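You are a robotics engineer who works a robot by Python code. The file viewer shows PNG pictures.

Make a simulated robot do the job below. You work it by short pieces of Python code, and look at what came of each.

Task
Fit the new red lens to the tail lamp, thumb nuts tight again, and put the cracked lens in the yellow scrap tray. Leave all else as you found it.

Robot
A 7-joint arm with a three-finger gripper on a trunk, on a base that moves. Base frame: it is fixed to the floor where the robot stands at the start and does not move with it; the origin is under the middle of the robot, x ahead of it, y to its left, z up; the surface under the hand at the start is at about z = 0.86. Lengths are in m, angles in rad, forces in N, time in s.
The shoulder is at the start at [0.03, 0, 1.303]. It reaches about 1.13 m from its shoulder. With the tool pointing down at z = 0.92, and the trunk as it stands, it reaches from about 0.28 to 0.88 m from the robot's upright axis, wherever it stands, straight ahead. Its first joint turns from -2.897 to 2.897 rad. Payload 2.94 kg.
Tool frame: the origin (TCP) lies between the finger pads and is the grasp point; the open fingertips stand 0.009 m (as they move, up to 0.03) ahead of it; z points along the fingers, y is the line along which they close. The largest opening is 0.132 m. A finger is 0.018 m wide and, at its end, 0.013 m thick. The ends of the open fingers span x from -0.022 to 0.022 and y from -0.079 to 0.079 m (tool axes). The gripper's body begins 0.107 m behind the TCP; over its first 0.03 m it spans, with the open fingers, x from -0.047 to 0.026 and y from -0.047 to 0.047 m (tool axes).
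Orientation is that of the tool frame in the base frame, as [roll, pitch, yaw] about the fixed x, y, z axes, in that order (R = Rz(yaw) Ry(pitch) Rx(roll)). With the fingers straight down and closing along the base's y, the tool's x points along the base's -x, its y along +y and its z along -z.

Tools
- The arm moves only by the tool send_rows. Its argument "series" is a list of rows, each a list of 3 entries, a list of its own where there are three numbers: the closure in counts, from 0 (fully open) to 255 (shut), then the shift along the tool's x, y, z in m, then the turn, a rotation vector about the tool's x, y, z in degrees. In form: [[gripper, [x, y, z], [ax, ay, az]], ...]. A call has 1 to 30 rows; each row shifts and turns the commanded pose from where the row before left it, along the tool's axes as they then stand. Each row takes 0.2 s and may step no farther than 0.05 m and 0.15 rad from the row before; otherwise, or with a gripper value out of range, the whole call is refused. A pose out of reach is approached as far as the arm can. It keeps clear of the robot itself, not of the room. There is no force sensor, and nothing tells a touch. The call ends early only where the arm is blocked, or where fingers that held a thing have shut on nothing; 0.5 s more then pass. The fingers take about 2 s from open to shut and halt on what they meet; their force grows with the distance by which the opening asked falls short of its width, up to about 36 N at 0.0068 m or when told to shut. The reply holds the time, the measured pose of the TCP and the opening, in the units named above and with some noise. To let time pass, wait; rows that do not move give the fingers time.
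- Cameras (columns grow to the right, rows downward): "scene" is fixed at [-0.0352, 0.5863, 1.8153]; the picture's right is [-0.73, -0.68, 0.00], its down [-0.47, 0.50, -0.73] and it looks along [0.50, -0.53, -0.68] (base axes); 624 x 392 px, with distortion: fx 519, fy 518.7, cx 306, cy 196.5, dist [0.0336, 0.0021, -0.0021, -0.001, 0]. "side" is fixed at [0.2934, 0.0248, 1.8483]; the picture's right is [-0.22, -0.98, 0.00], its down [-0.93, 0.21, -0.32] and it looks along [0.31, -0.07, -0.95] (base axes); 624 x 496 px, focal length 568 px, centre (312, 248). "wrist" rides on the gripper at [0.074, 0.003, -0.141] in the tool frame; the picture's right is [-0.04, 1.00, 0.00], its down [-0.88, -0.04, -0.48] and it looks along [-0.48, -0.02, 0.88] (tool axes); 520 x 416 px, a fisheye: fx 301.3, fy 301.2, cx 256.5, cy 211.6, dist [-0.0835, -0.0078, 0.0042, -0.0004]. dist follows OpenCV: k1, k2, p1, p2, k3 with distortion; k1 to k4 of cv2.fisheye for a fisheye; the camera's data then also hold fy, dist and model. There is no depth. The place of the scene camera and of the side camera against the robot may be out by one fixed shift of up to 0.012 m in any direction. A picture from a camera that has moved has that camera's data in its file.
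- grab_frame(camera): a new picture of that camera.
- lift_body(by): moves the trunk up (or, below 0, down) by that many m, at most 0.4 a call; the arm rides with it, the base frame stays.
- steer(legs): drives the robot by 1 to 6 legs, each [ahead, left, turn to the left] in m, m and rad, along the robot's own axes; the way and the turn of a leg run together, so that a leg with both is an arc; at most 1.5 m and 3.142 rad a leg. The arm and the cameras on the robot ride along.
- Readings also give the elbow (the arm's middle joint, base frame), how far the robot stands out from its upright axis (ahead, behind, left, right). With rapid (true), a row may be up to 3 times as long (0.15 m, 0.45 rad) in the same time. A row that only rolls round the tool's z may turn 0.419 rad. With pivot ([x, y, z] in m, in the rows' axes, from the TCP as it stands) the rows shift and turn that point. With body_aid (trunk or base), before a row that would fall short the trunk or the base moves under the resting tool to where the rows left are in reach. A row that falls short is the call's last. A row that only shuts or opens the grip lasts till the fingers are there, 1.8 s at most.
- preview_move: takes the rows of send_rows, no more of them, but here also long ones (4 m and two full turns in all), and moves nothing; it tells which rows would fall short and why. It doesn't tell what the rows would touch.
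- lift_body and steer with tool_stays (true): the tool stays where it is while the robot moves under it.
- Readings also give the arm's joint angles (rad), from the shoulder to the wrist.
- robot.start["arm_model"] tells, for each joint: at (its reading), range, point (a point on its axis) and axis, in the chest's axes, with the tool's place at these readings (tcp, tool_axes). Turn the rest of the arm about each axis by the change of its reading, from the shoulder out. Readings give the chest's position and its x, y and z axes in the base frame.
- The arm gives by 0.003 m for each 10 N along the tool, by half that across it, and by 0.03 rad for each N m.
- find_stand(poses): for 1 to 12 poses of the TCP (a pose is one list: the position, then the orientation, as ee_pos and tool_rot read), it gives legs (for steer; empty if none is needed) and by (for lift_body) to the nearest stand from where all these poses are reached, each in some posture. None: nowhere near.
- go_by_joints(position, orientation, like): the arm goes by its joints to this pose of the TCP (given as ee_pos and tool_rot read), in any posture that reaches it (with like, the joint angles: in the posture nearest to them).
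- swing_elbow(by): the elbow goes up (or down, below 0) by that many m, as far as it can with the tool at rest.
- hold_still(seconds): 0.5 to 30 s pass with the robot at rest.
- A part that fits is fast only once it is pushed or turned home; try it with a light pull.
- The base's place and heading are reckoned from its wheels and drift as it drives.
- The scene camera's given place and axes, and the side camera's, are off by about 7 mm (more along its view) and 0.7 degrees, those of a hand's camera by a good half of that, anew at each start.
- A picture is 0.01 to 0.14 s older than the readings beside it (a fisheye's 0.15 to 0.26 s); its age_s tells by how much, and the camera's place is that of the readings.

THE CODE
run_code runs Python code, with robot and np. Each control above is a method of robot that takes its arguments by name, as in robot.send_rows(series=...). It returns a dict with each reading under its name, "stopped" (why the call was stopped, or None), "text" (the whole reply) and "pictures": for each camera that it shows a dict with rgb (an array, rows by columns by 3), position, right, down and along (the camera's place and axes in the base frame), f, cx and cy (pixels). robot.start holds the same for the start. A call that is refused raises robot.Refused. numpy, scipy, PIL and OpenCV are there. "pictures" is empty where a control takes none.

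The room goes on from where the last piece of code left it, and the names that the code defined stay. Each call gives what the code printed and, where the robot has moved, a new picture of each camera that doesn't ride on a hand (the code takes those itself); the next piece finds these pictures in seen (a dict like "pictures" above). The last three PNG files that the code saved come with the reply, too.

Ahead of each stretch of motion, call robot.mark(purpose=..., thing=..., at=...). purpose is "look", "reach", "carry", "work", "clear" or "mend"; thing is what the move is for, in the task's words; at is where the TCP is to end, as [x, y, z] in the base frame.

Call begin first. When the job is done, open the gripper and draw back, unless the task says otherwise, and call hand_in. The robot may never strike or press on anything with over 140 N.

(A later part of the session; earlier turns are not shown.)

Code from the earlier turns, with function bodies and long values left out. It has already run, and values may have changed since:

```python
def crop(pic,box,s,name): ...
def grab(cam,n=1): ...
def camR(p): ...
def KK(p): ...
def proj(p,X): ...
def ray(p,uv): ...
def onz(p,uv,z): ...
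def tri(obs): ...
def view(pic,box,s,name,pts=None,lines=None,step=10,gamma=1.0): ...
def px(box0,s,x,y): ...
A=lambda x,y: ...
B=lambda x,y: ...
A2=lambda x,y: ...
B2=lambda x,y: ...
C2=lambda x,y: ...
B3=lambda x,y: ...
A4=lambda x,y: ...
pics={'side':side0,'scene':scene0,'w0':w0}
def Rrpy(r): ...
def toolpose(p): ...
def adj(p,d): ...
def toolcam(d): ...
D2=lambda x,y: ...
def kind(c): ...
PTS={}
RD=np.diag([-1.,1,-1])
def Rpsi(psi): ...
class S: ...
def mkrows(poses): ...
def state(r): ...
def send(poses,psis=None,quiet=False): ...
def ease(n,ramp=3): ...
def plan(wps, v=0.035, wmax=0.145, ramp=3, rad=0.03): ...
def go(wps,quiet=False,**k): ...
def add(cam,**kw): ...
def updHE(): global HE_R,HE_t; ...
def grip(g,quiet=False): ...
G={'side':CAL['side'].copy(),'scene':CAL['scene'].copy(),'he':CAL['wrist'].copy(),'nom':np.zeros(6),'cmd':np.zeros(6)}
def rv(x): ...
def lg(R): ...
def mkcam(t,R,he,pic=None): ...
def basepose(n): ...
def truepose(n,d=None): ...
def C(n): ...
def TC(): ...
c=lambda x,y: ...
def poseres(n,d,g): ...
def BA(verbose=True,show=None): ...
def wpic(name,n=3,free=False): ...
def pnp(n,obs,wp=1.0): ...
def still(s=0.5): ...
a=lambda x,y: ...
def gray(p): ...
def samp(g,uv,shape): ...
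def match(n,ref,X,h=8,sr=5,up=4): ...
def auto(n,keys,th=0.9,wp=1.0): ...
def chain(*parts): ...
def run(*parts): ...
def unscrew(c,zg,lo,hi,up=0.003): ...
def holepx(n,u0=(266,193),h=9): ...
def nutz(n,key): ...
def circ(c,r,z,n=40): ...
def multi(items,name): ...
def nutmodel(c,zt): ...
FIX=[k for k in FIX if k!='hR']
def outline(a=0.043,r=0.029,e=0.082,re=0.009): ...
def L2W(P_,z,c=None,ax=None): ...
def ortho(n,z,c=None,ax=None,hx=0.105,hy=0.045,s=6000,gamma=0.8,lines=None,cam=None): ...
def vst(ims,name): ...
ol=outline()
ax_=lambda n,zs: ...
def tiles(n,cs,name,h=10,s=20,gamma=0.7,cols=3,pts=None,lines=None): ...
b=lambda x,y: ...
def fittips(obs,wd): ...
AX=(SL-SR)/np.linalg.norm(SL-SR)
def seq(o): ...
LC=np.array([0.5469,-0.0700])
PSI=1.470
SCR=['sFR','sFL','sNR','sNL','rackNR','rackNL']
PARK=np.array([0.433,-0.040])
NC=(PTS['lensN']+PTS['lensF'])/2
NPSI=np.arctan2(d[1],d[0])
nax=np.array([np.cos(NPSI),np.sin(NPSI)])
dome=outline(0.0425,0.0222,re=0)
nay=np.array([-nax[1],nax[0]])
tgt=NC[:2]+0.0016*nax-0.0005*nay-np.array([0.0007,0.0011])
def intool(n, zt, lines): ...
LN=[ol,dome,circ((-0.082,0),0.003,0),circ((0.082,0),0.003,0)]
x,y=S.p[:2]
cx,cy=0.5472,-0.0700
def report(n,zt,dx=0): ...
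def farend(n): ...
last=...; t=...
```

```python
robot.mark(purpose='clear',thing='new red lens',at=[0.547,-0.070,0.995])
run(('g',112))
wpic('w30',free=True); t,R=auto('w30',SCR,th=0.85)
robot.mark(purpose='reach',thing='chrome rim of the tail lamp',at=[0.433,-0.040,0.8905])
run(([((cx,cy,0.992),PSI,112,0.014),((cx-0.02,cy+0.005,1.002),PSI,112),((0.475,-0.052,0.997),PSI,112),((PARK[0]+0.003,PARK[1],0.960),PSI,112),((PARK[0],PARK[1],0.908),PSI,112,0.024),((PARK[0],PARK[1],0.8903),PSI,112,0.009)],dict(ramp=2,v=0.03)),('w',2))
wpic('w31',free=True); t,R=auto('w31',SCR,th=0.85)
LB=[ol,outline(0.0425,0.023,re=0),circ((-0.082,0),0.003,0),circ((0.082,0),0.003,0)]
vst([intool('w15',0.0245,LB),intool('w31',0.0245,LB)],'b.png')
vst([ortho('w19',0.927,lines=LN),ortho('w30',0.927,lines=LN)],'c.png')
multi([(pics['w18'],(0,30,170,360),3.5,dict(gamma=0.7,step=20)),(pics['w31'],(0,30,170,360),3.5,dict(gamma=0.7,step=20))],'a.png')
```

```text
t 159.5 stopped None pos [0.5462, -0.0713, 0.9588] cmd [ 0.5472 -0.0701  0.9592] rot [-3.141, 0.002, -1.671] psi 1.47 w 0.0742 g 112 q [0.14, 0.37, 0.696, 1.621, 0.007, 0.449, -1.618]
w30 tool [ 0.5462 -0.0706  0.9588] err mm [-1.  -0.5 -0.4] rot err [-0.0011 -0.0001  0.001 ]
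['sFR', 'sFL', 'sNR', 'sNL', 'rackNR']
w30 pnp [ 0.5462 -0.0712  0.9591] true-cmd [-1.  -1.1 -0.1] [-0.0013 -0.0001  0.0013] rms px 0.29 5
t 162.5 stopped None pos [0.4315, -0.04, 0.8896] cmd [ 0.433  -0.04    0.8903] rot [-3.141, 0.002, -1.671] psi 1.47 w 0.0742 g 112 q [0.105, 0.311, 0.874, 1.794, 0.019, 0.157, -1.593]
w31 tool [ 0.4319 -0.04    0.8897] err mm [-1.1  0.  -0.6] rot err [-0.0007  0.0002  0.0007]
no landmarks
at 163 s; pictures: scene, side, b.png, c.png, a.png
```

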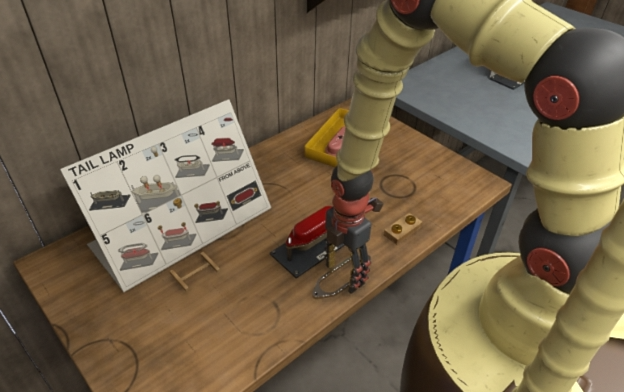

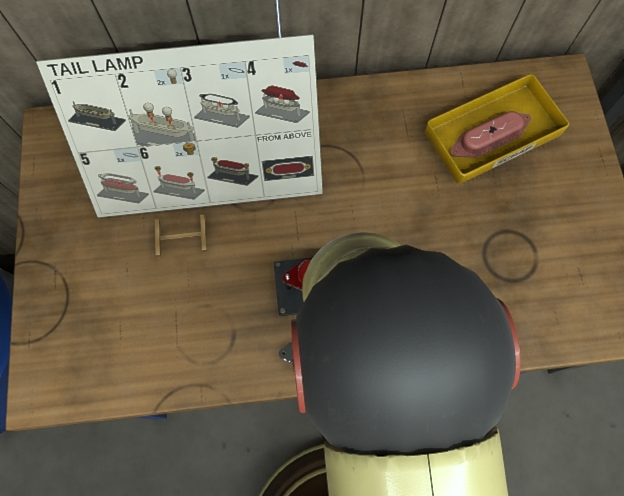

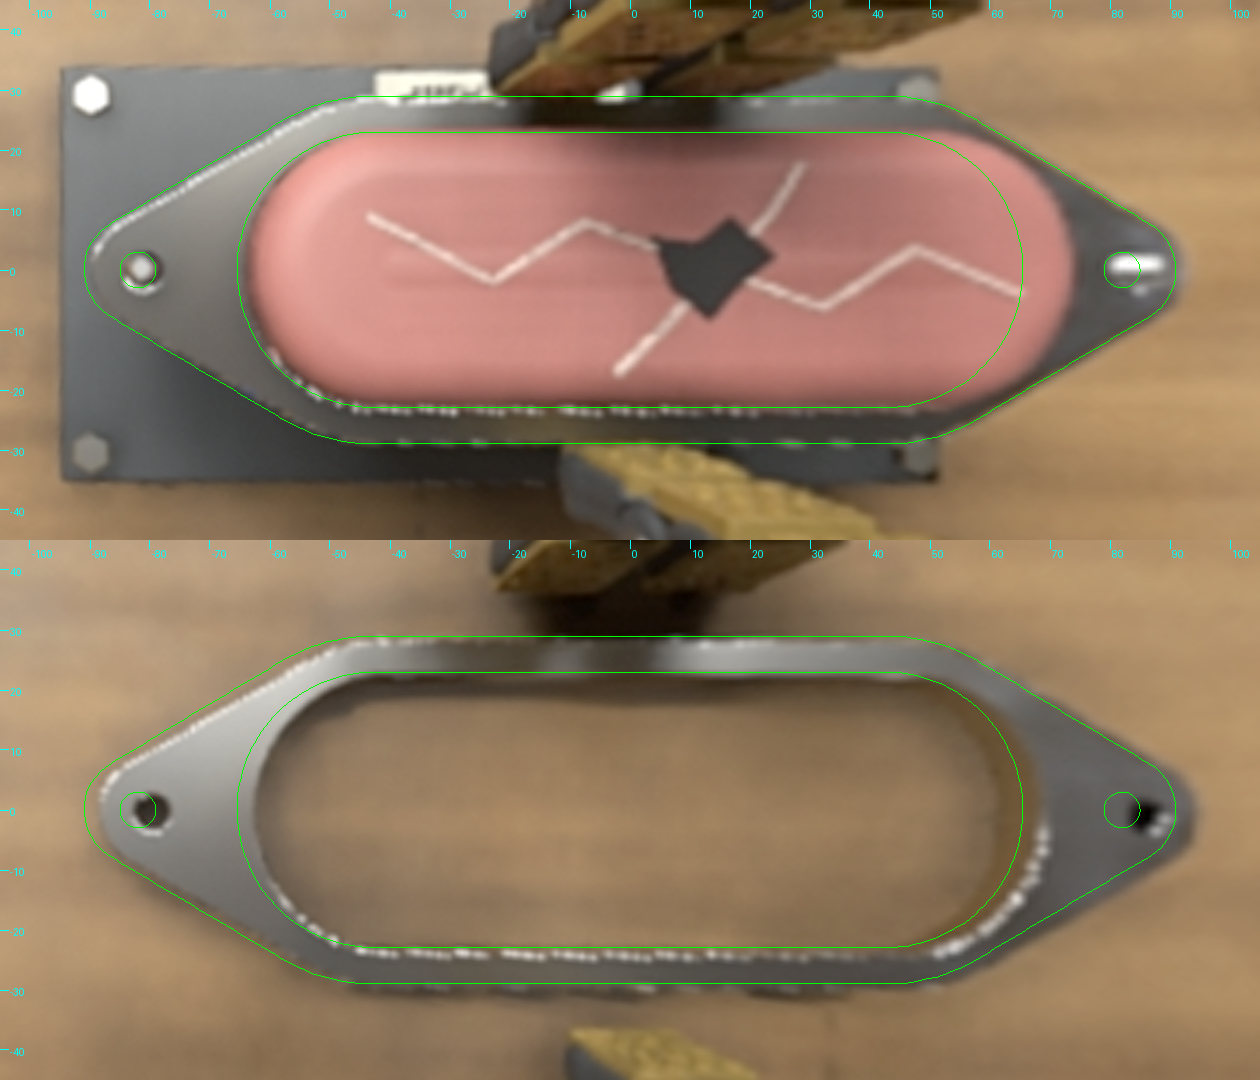

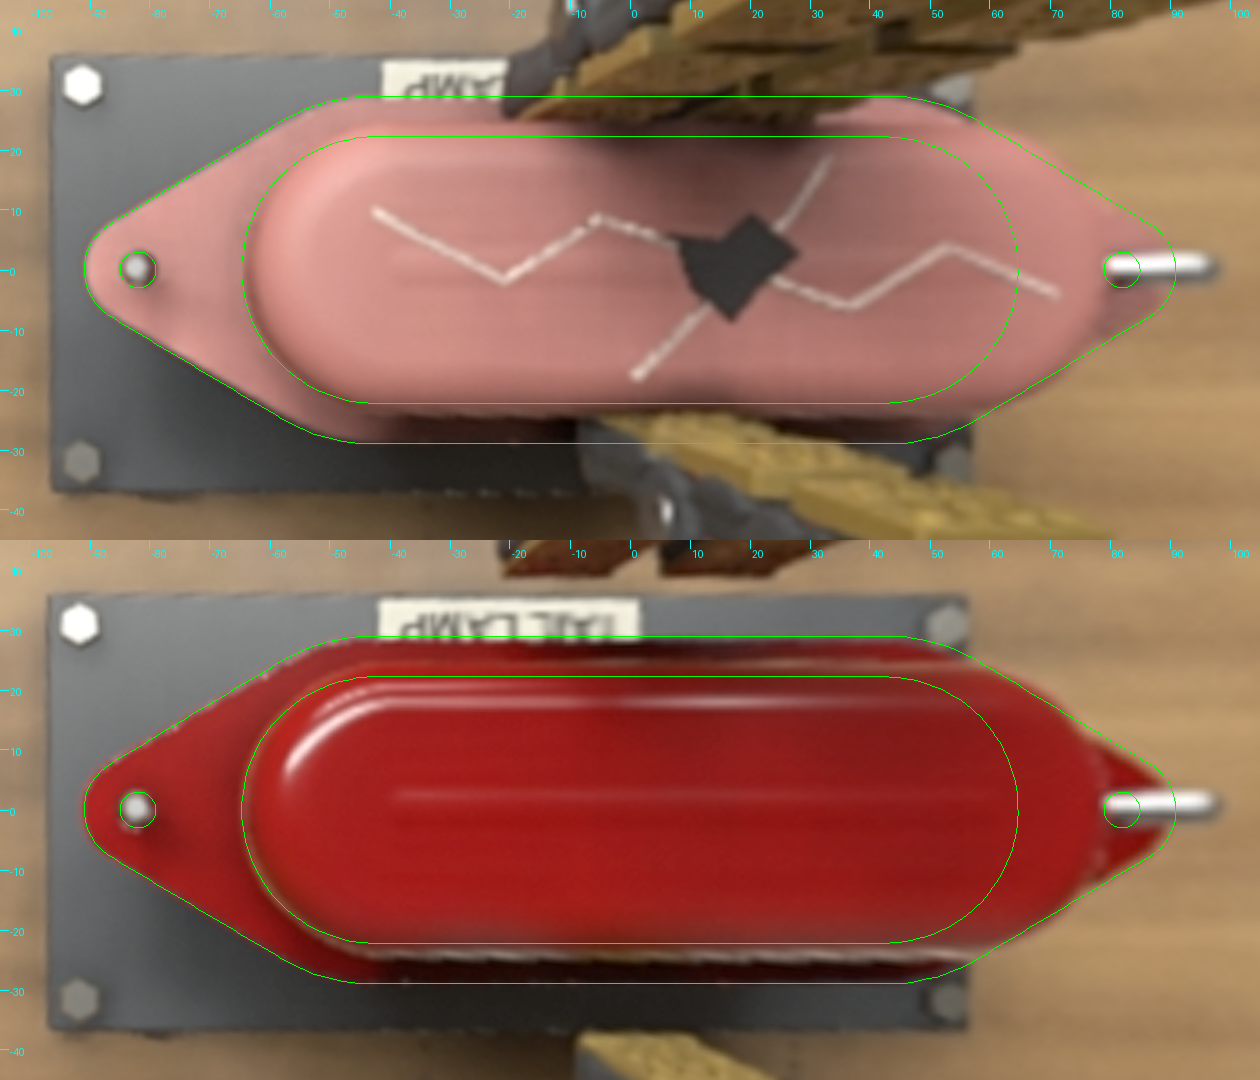

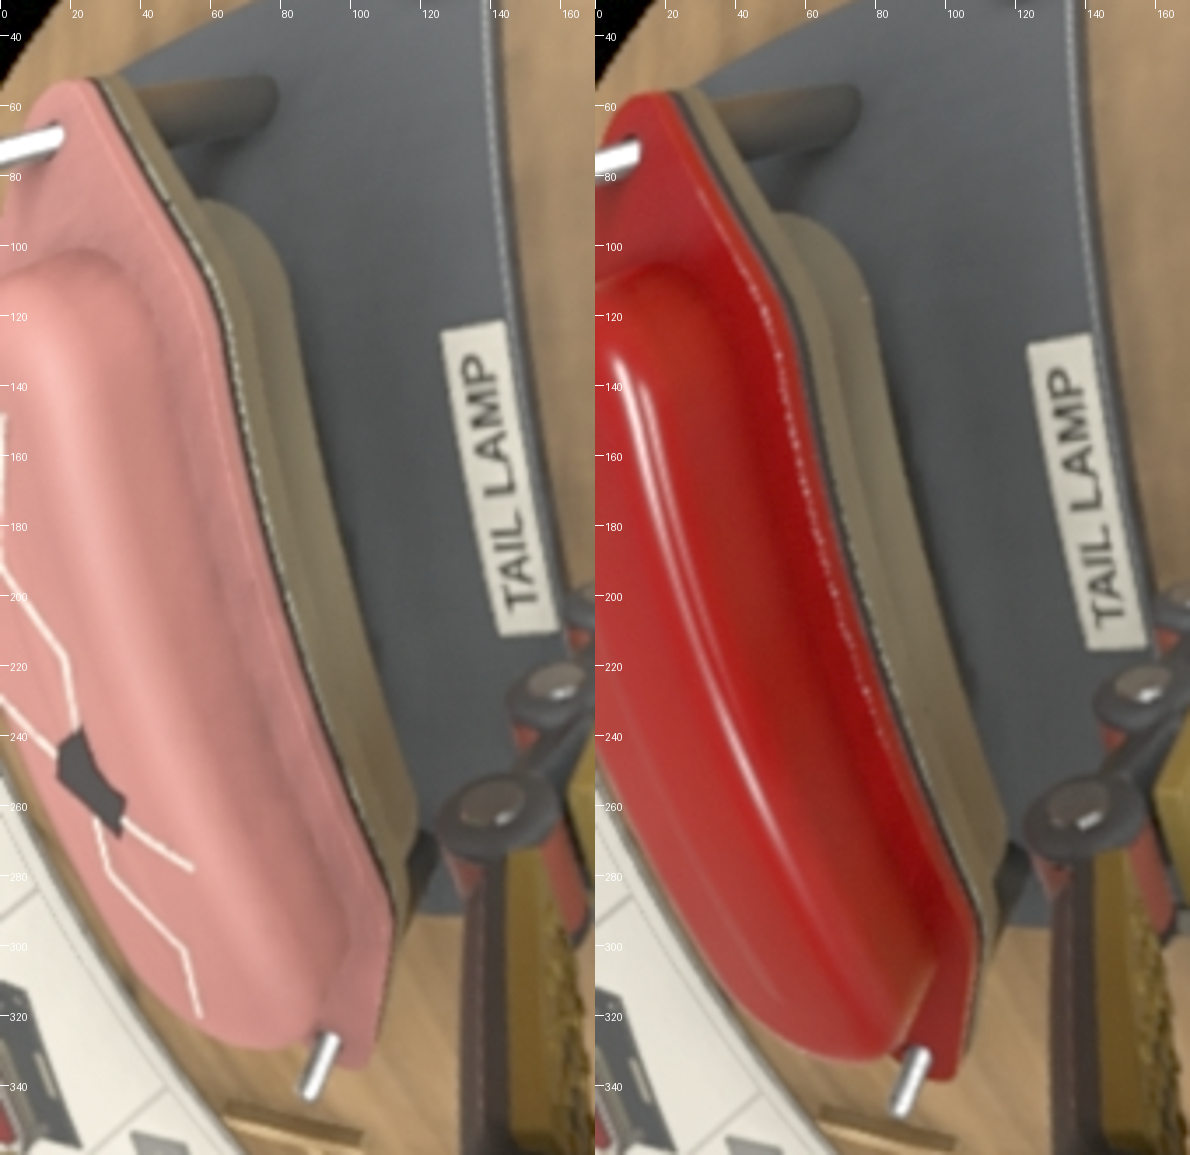

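```python
run(('g',155))
wpic('w32'); assert 0.055<S.r['width']<0.059
robot.mark(purpose='carry',thing='chrome rim of the tail lamp',at=[0.547,-0.072,0.960])
bx,by=np.array([0.5473,-0.0703])-0.0023*AX
run(([((PARK[0],PARK[1],0.915),PSI,155,0.012),((PARK[0]+0.006,PARK[1],0.985),PSI,155),((0.485,-0.055,1.010),PSI,155),((bx-0.005,by,1.008),PSI,155),((bx,by,0.987),PSI,155,0.009)],dict(ramp=2,v=0.028)),('w',3))
wpic('w33',free=True); t,R=auto('w33',SCR,th=0.85); report('w33',0.0325,-0.0023); report('w15',0.0325,-0.0005)
vst([intool('w32',0.0245,LB),intool('w33',0.0245,LB)],'b.png')
multi([(pics['w33'],(190,25,340,315),4,dict(gamma=0.7,step=20)),(pics['w33'],(238,36,278,76),15,dict(gamma=0.7,step=10))],'a.png')
```

```text
t 164.0 stopped None pos [0.4316, -0.0391, 0.8896] cmd [ 0.433  -0.04    0.8903] rot [-3.141, 0.002, -1.671] psi 1.47 w 0.0573 g 155 q [0.103, 0.309, 0.873, 1.796, 0.016, 0.159, -1.59]
w32 tool [ 0.4323 -0.0392  0.8901] err mm [-0.7  0.8 -0.2] rot err [-0.0011  0.0019  0.001 ]
t 167.3 stopped None pos [0.5463, -0.0724, 0.9883] cmd [ 0.5471 -0.0726  0.987 ] rot [-3.14, 0.0, -1.671] psi 1.47 w 0.0573 g 155 q [0.141, 0.319, 0.677, 1.644, 0.003, 0.496, -1.616]
w33 tool [ 0.5464 -0.0723  0.9879] err mm [-0.7  0.3  0.9] rot err [-0.0027  0.0004  0.0006]
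['sFR', 'sNR', 'rackNR', 'rackNL']
w33 pnp [ 0.5459 -0.0725  0.9879] true-cmd [-1.2  0.1  0.9] [-0.0032  0.0012  0.0019] rms px 0.13 4
hole - stud mm [-0.66 -0.21] z 0.9554
hole - stud mm [-0.93 -0.18] z 0.9554
hole - stud mm [-0.11 -0.3 ] z 0.9278
hole - stud mm [-0.25 -0.29] z 0.927
at 167 s; pictures: scene, side, b.png, a.png
```

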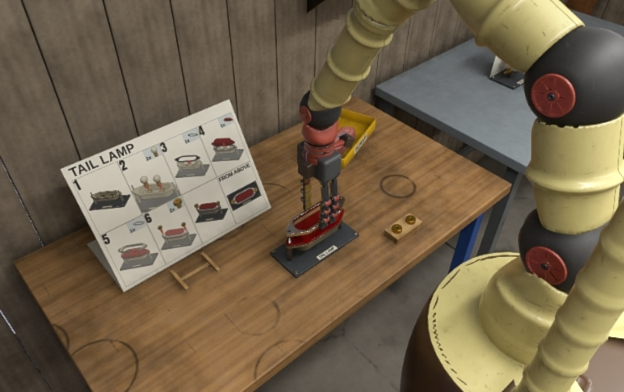

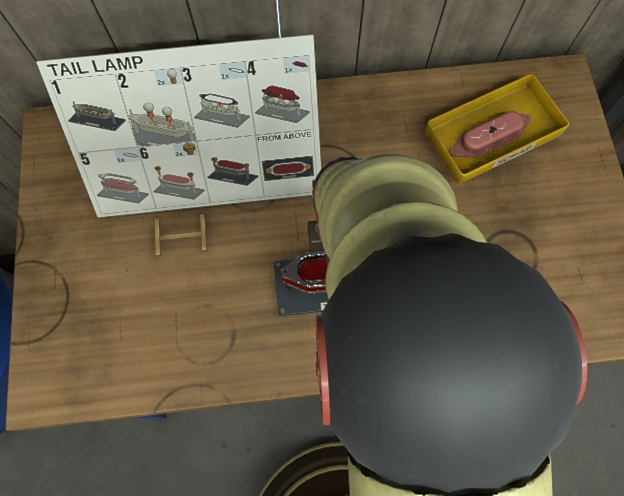

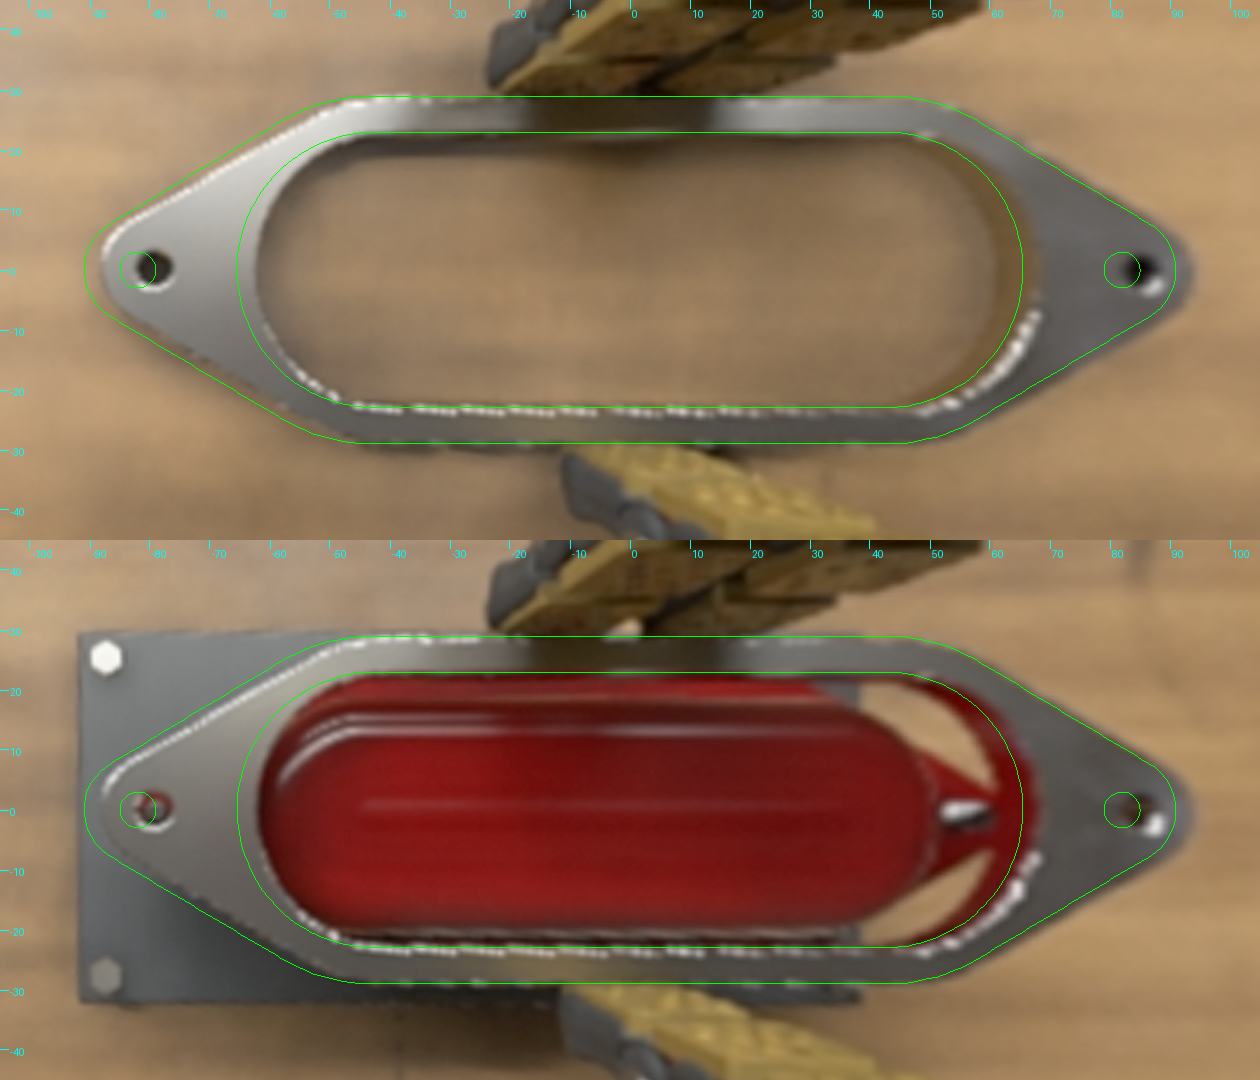

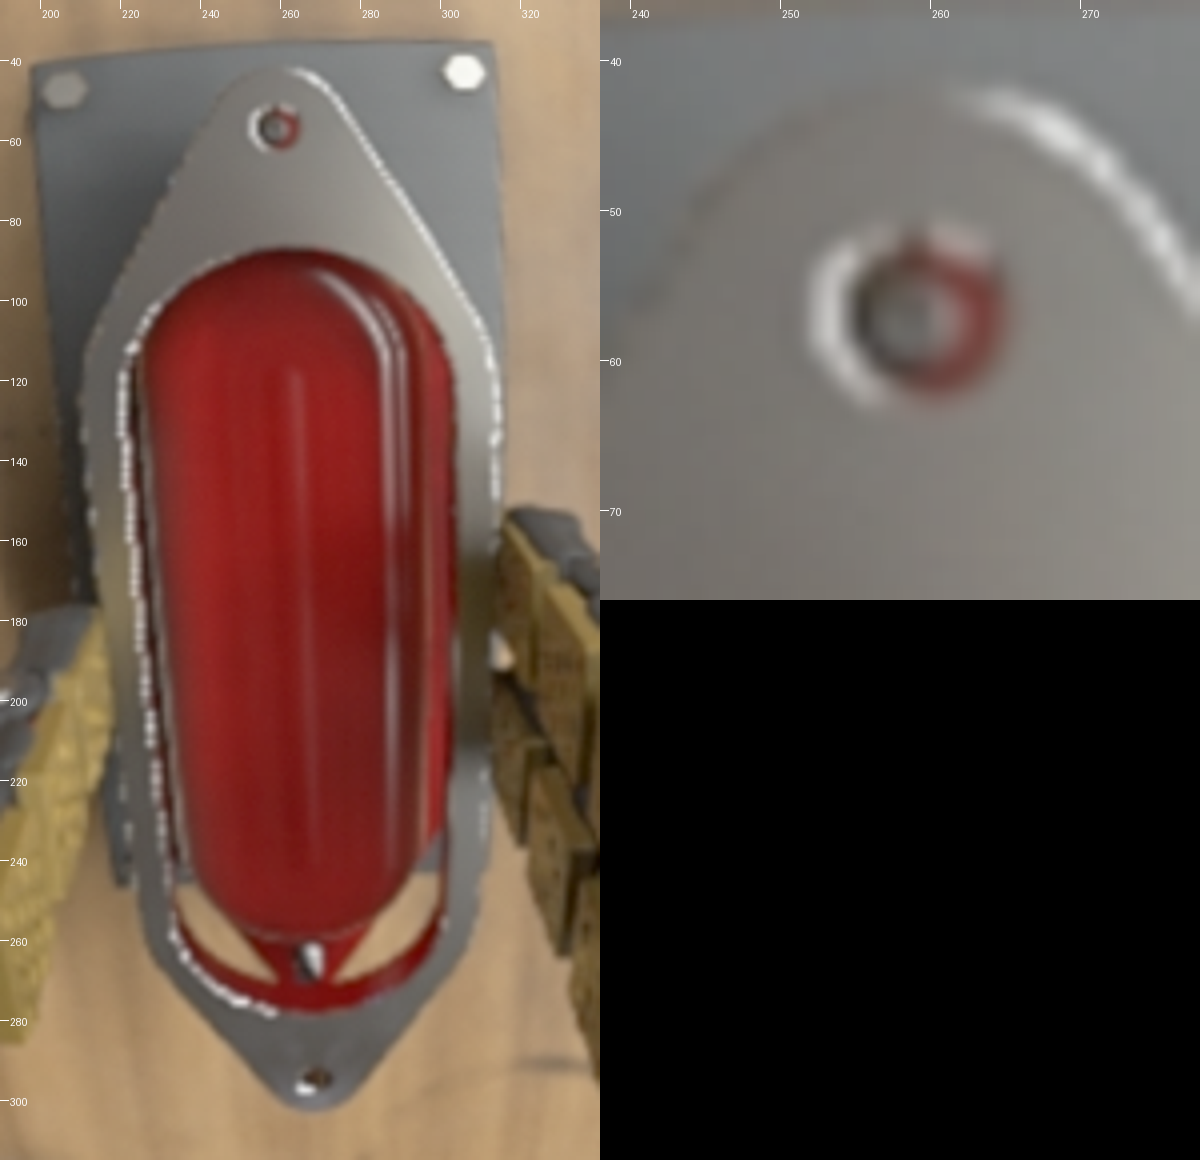

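```python
bx+=0.0006
run(([((bx,by,0.982),PSI-0.001,155,0.004),((bx,by,0.969),PSI-0.001,155,0.003)],dict(ramp=1)),('w',1))
wpic('w34',free=True); t,R=auto('w34',SCR,th=0.85); report('w34',0.0325,-0.0026); last='w34'
if t[2]<0.9705:
    run(([((bx,by,0.9590),PSI-0.001,155,0.003)],dict(ramp=1)),('w',2))
    wpic('w35'); t,R=auto('w35',SCR,th=0.85); report('w35',0.0325,-0.0026); last='w35'
multi([(pics['w34'],(190,25,340,315),4,dict(gamma=0.7,step=20)),(pics[last],(190,25,340,315),4,dict(gamma=0.7,step=20))],'a.png')
pics['scene5']=grab('scene',4); view(pics['scene5'],(275,175,365,265),10,'c.png',gamma=0.7)
```

```text
t 168.9 stopped None pos [0.5467, -0.0715, 0.9673] cmd [ 0.5477 -0.0726  0.969 ] rot [3.141, 0.001, -1.668] psi 1.469 w 0.0573 g 155 q [0.143, 0.354, 0.689, 1.625, 0.007, 0.469, -1.623]
w34 tool [ 0.5469 -0.0716  0.9679] err mm [-0.8  1.  -1.1] rot err [-0.0008  0.0026  0.0035]
['sFR', 'sNR', 'rackNR']
w34 pnp [ 0.5468 -0.073   0.9688] true-cmd [-0.9 -0.4 -0.2] [-0.0015  0.0022  0.0036] rms px 0.45 3
hole - stud mm [ 0.27 -0.39] z 0.9362
hole - stud mm [-0.11 -0.35] z 0.9364
t 170.1 stopped None pos [0.5465, -0.0724, 0.9591] cmd [ 0.5477 -0.0726  0.959 ] rot [3.139, 0.003, -1.67] psi 1.469 w 0.0573 g 155 q [0.143, 0.37, 0.696, 1.618, 0.005, 0.454, -1.618]
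w35 tool [ 0.546  -0.0721  0.9592] err mm [-1.7  0.4  0.2] rot err [-0.0009  0.0015  0.0021]
['sFR', 'sNR', 'rackNR']
w35 pnp [ 0.5467 -0.0728  0.9595] true-cmd [-1.  -0.2  0.5] [-0.0013  0.0006  0.003 ] rms px 0.17 3
hole - stud mm [ 0.19 -0.13] z 0.9269
hole - stud mm [-0.11 -0.1 ] z 0.9271
at 170 s; pictures: scene, side, a.png, c.png
```

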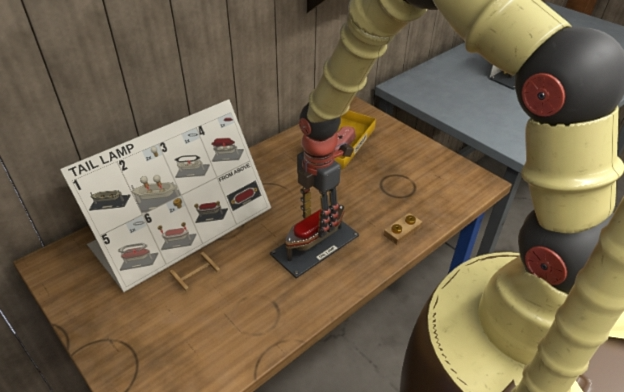

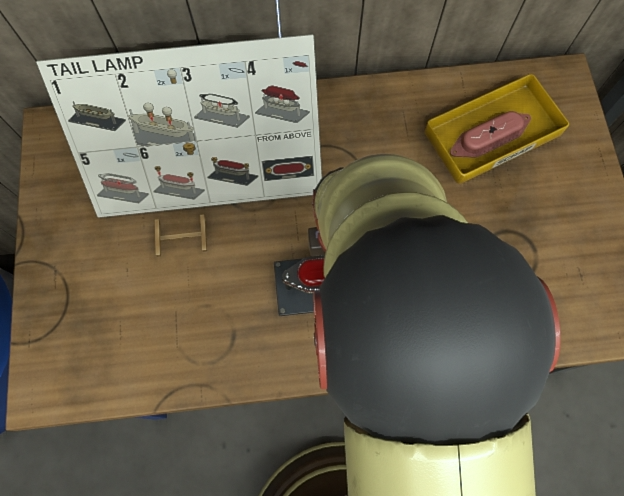

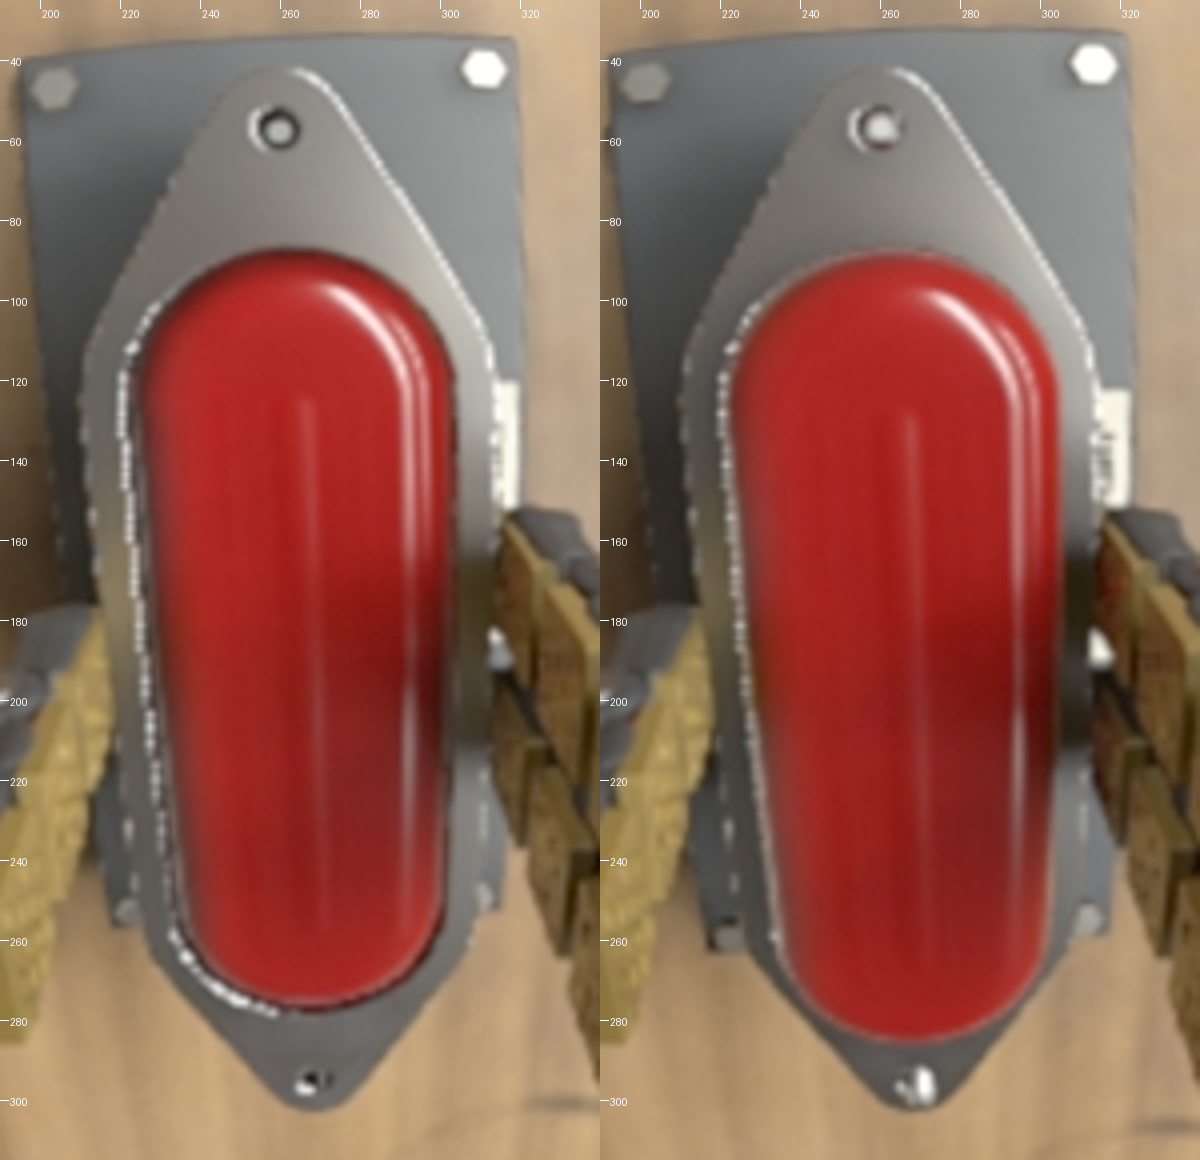

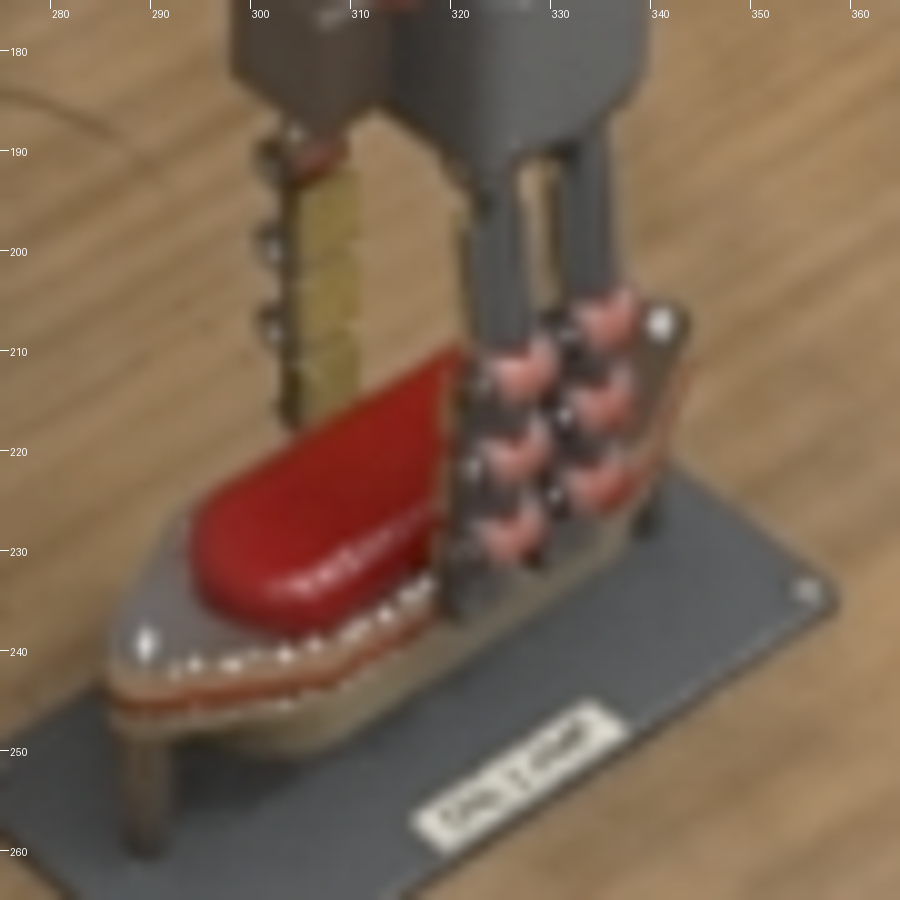

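```python
robot.mark(purpose='clear',thing='chrome rim of the tail lamp',at=[0.547,-0.072,0.995])
run(('g',120))
wpic('w36',free=True); t,R=auto('w36',SCR,th=0.85)
vst([ortho('w14',0.9355,lines=LB),ortho('w36',0.9355,lines=LB)],'c.png')
nbL=onz(C('w12b'),holepx('w12b',(270.4,194.4),7),0.888); nbR=onz(C('w12b'),holepx('w12b',(270.7,108.8)),0.888); print(nbL,nbR,onz(C('w11'),holepx('w11',(265,105)),0.888))
robot.mark(purpose='reach',thing='left thumb nut',at=[float(nbL[0]),float(nbL[1]),0.910])
x,y=0.4207,-0.2325
run(([((bx,by,0.992),PSI,120,0.014),((bx-0.022,by-0.02,1.003),PSI,135),((x+0.03,y+0.04,0.985),PSI,178),((x,y,0.950),PSI,178,0.025),((x,y,0.928),PSI,178,0.014)],dict(ramp=2,v=0.033)),('w',3))
wpic('w37',free=True); t,R=auto('w37',['bFR','bNR','bFL','bNL','sFR'],th=0.85)
view(pics['w37'],(200,55,340,230),6,'b.png',step=20,gamma=0.8,lines=[proj(C('w37'),circ(q,0.012,0.888)) for q in(nbL,nbR)],pts=proj(C('w37'),[nbL,nbR,PTS['bFR'],PTS['bNR'],PTS['bFL'],PTS['bNL']]))
multi([(pics['w11'],(100,280,180,380),8,dict(gamma=0.7)),(pics['w37'],(100,280,180,380),8,dict(gamma=0.7))],'a.png')
```

```text
t 171.1 stopped None pos [0.5461, -0.0715, 0.9581] cmd [ 0.5477 -0.0726  0.959 ] rot [3.139, 0.001, -1.67] psi 1.469 w 0.0701 g 120 q [0.141, 0.37, 0.698, 1.618, 0.003, 0.452, -1.616]
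w36 tool [ 0.5464 -0.0718  0.9584] err mm [-1.3  0.8 -0.6] rot err [-0.0015  0.0036  0.0023]
['sFR', 'sNR', 'rackNR']
w36 pnp [ 0.5465 -0.0725  0.9586] true-cmd [-1.1  0.1 -0.4] [-0.0021  0.0032  0.003 ] rms px 0.18 3
[ 0.42047484 -0.23221832  0.888     ] [ 0.41383626 -0.28217005  0.888     ] [ 0.41393042 -0.28203276  0.888     ]
t 175.0 stopped None pos [0.4202, -0.2331, 0.9283] cmd [ 0.4207 -0.2325  0.928 ] rot [-3.141, 0.001, -1.669] psi 1.47 w 0.0399 g 178 q [0.541, 0.311, 0.789, 1.737, 0.009, 0.302, -2.023]
w37 tool [ 0.4203 -0.2327  0.928 ] err mm [-0.4 -0.2  0. ] rot err [-0.0015  0.      0.0023]
['bFR', 'bNR']
w37 pnp [ 0.4201 -0.2341  0.928 ] true-cmd [-0.6 -1.6 -0. ] [-0.0025  0.0003  0.0024] rms px 0.31 2
at 175 s; pictures: scene, side, c.png, b.png, a.png
```

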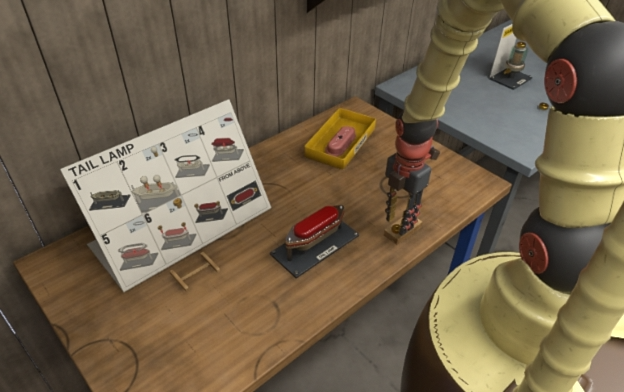

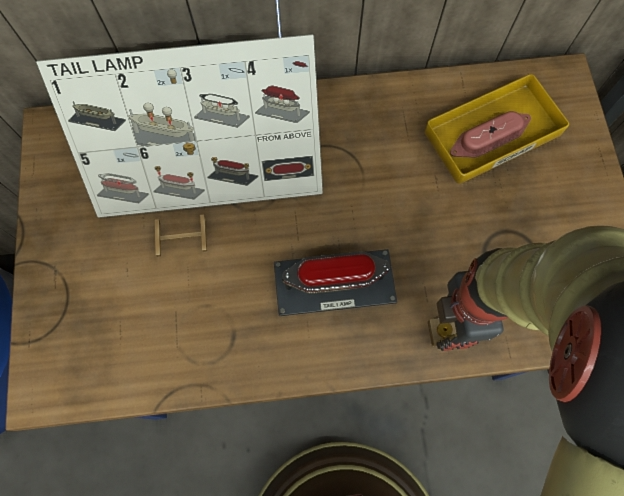

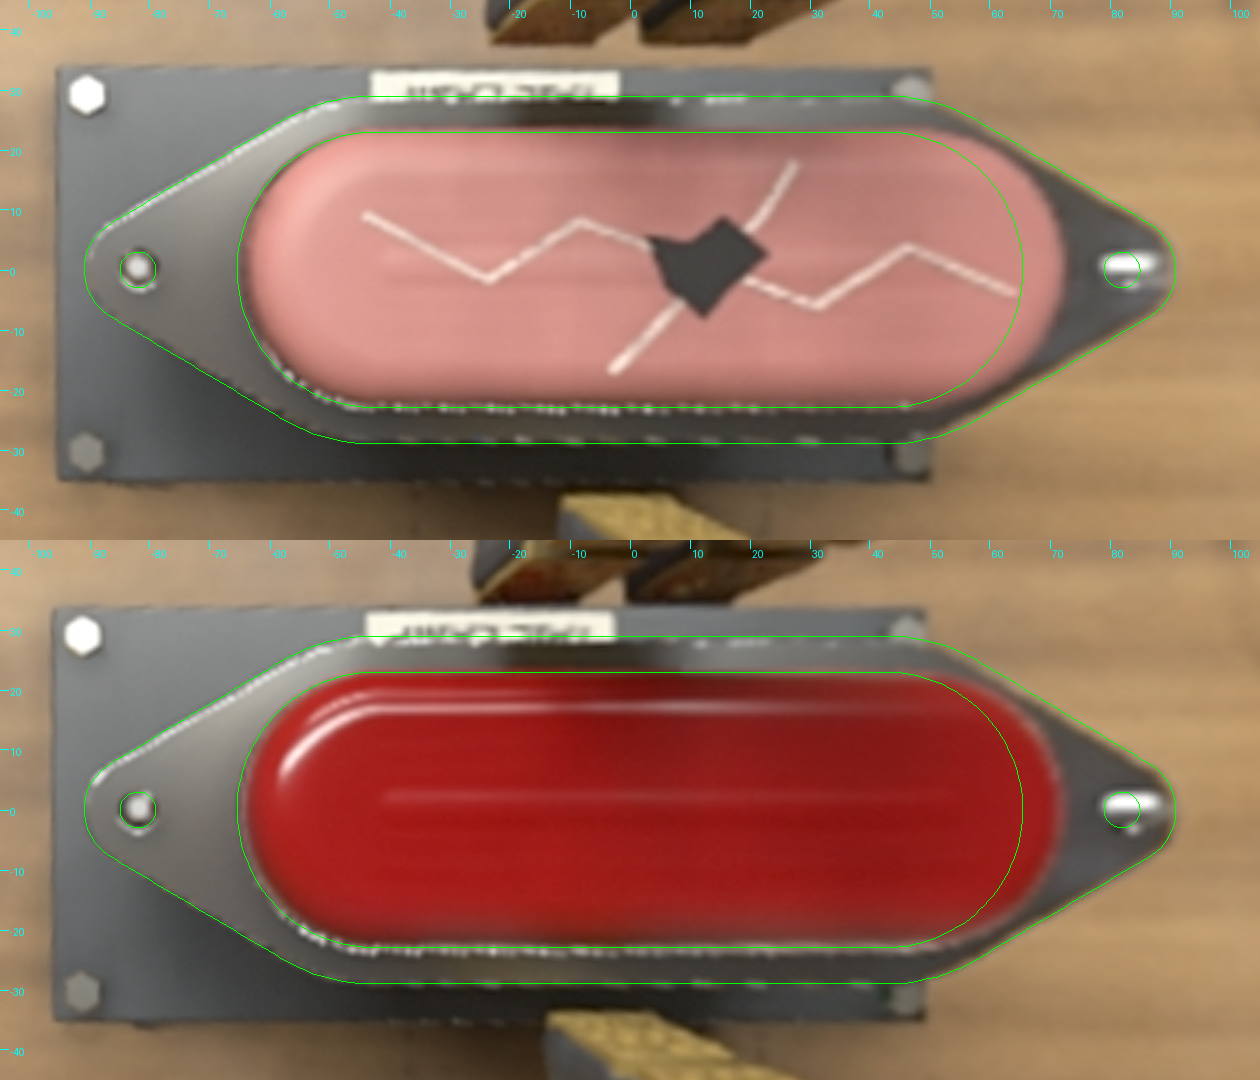

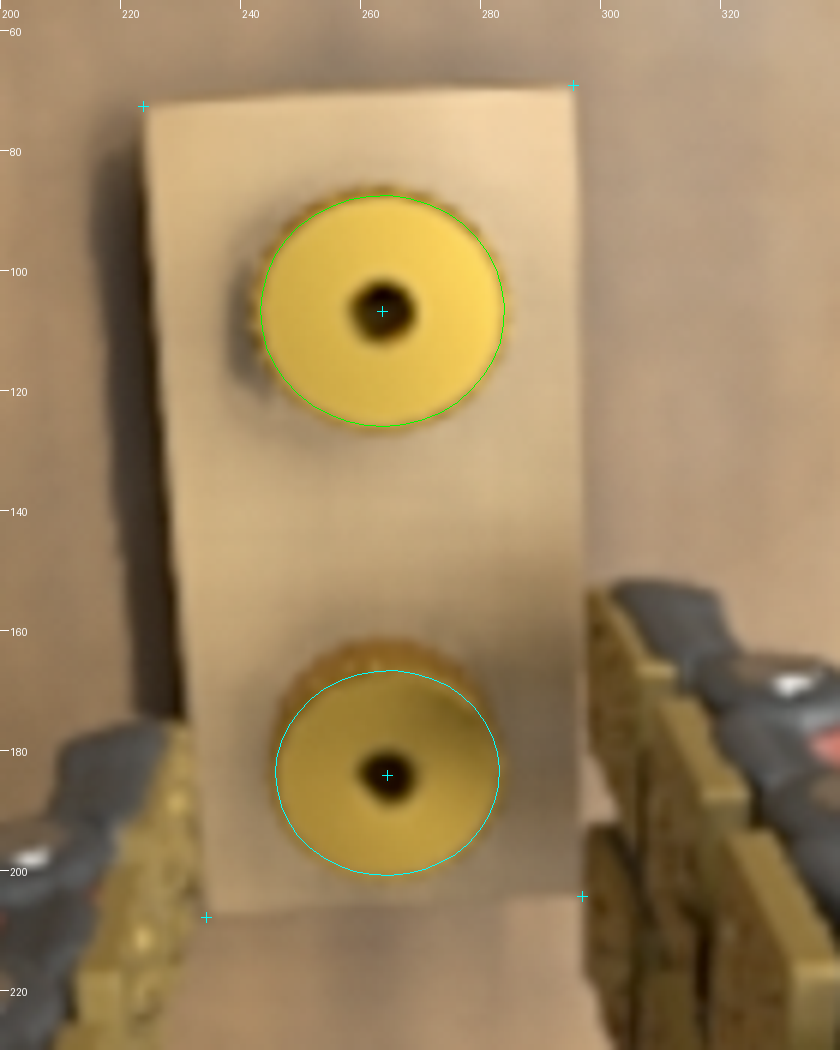

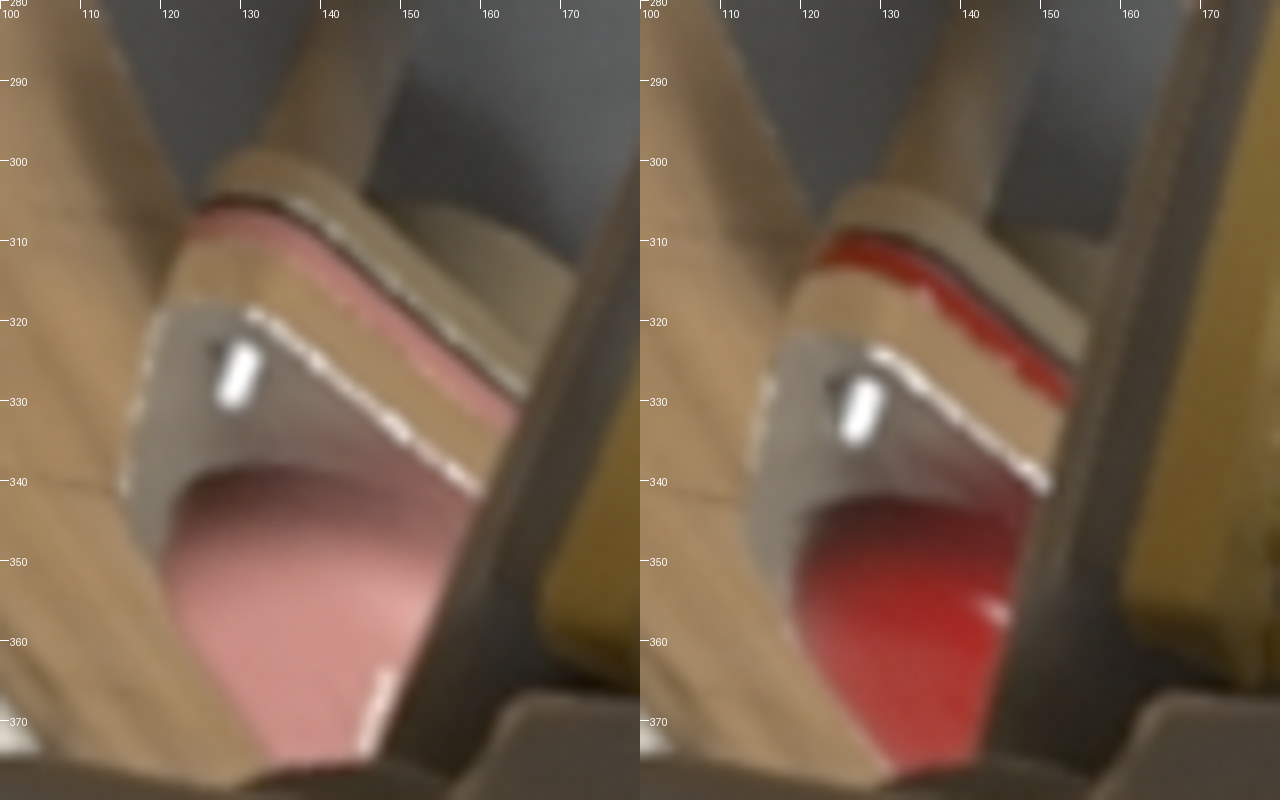

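```python
x,y=0.4207+0.0007,-0.2325+0.0015
run(([((x,y,0.9110),PSI,178)],dict(v=0.008,ramp=2)),('g',230))
wpic('w38'); t,R=auto('w38',['bFR','bNR','sFR'],th=0.85); print('nut in tool',R.T@(nbL-t),holepx('w38',(266.4,193),7))
assert 0.0225<S.r['width']<0.025
robot.mark(purpose='carry',thing='left thumb nut',at=[0.555,0.011,0.985])
cL=np.array([0.5558,0.0110])
run(([((x,y,0.938),PSI,230,0.009),((x+0.006,y+0.035,0.995),PSI+0.3,230),((cL[0]-0.06,cL[1]-0.045,1.020),2.6,230),((cL[0]-0.004,cL[1]-0.002,1.014),2.96,230,0.025),((cL[0],cL[1],0.994),2.96,230,0.008)],dict(ramp=2,wmax=0.148)),('w',3))
wpic('w39',free=True); t,R=auto('w39',FIX+['rackNL','rackFL'],th=0.85)
view(pics['w39'],(0,0,520,416),2.2,'a.png',step=20,pts=proj(C('w39'),list(PTS.values())))
multi([(pics['w38'],(225,140,305,230),6,dict(gamma=0.8)),(pics['w39'],(225,140,305,230),6,dict(gamma=0.8)),(pics['wL4'],(225,140,305,230),6,dict(gamma=0.8))],'b.png'); print(holepx('w39'))
pics['scene5']=grab('scene',6); view(pics['scene5'],(270,205,315,260),16,'c.png',gamma=0.7)
```

```text
t 177.2 stopped None pos [0.4204, -0.2333, 0.9115] cmd [ 0.4214 -0.231   0.911 ] rot [3.14, 0.001, -1.669] psi 1.47 w 0.0234 g 230 q [0.539, 0.346, 0.801, 1.714, 0.009, 0.279, -2.019]
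w38 tool [ 0.421  -0.2326  0.9117] err mm [-0.4 -1.6  0.7] rot err [-0.0018  0.0031  0.0022]
['bFR', 'bNR']
w38 pnp [ 0.4209 -0.2327  0.9116] true-cmd [-0.5 -1.7  0.6] [-0.0017  0.0032  0.0026] rms px 0.29 2
nut in tool [-0.00037537  0.00039375  0.02358943] [266.66193969 192.97307381]
t 182.2 stopped None pos [0.5537, 0.0113, 0.9924] cmd [0.5558 0.011  0.994 ] rot [-3.141, -0.001, -0.178] psi 2.96 w 0.0234 g 230 q [-0.019, 0.316, 0.672, 1.641, 0.005, 0.506, -2.95]
w39 tool [0.5545 0.0116 0.9935] err mm [-1.3  0.6 -0.5] rot err [-0.0021 -0.002   0.0022]
['sFR', 'sFL', 'hL', 'bFR', 'bFL', 'bNL', 'rackFR', 'rackNR', 'rackNL']
w39 pnp [0.5558 0.012  0.9933] true-cmd [ 0.   1.  -0.7] [-0.0011 -0.0037  0.0035] rms px 0.44 9
[266.16061844 193.84629468]
at 182 s; pictures: scene, side, a.png, b.png, c.png
```

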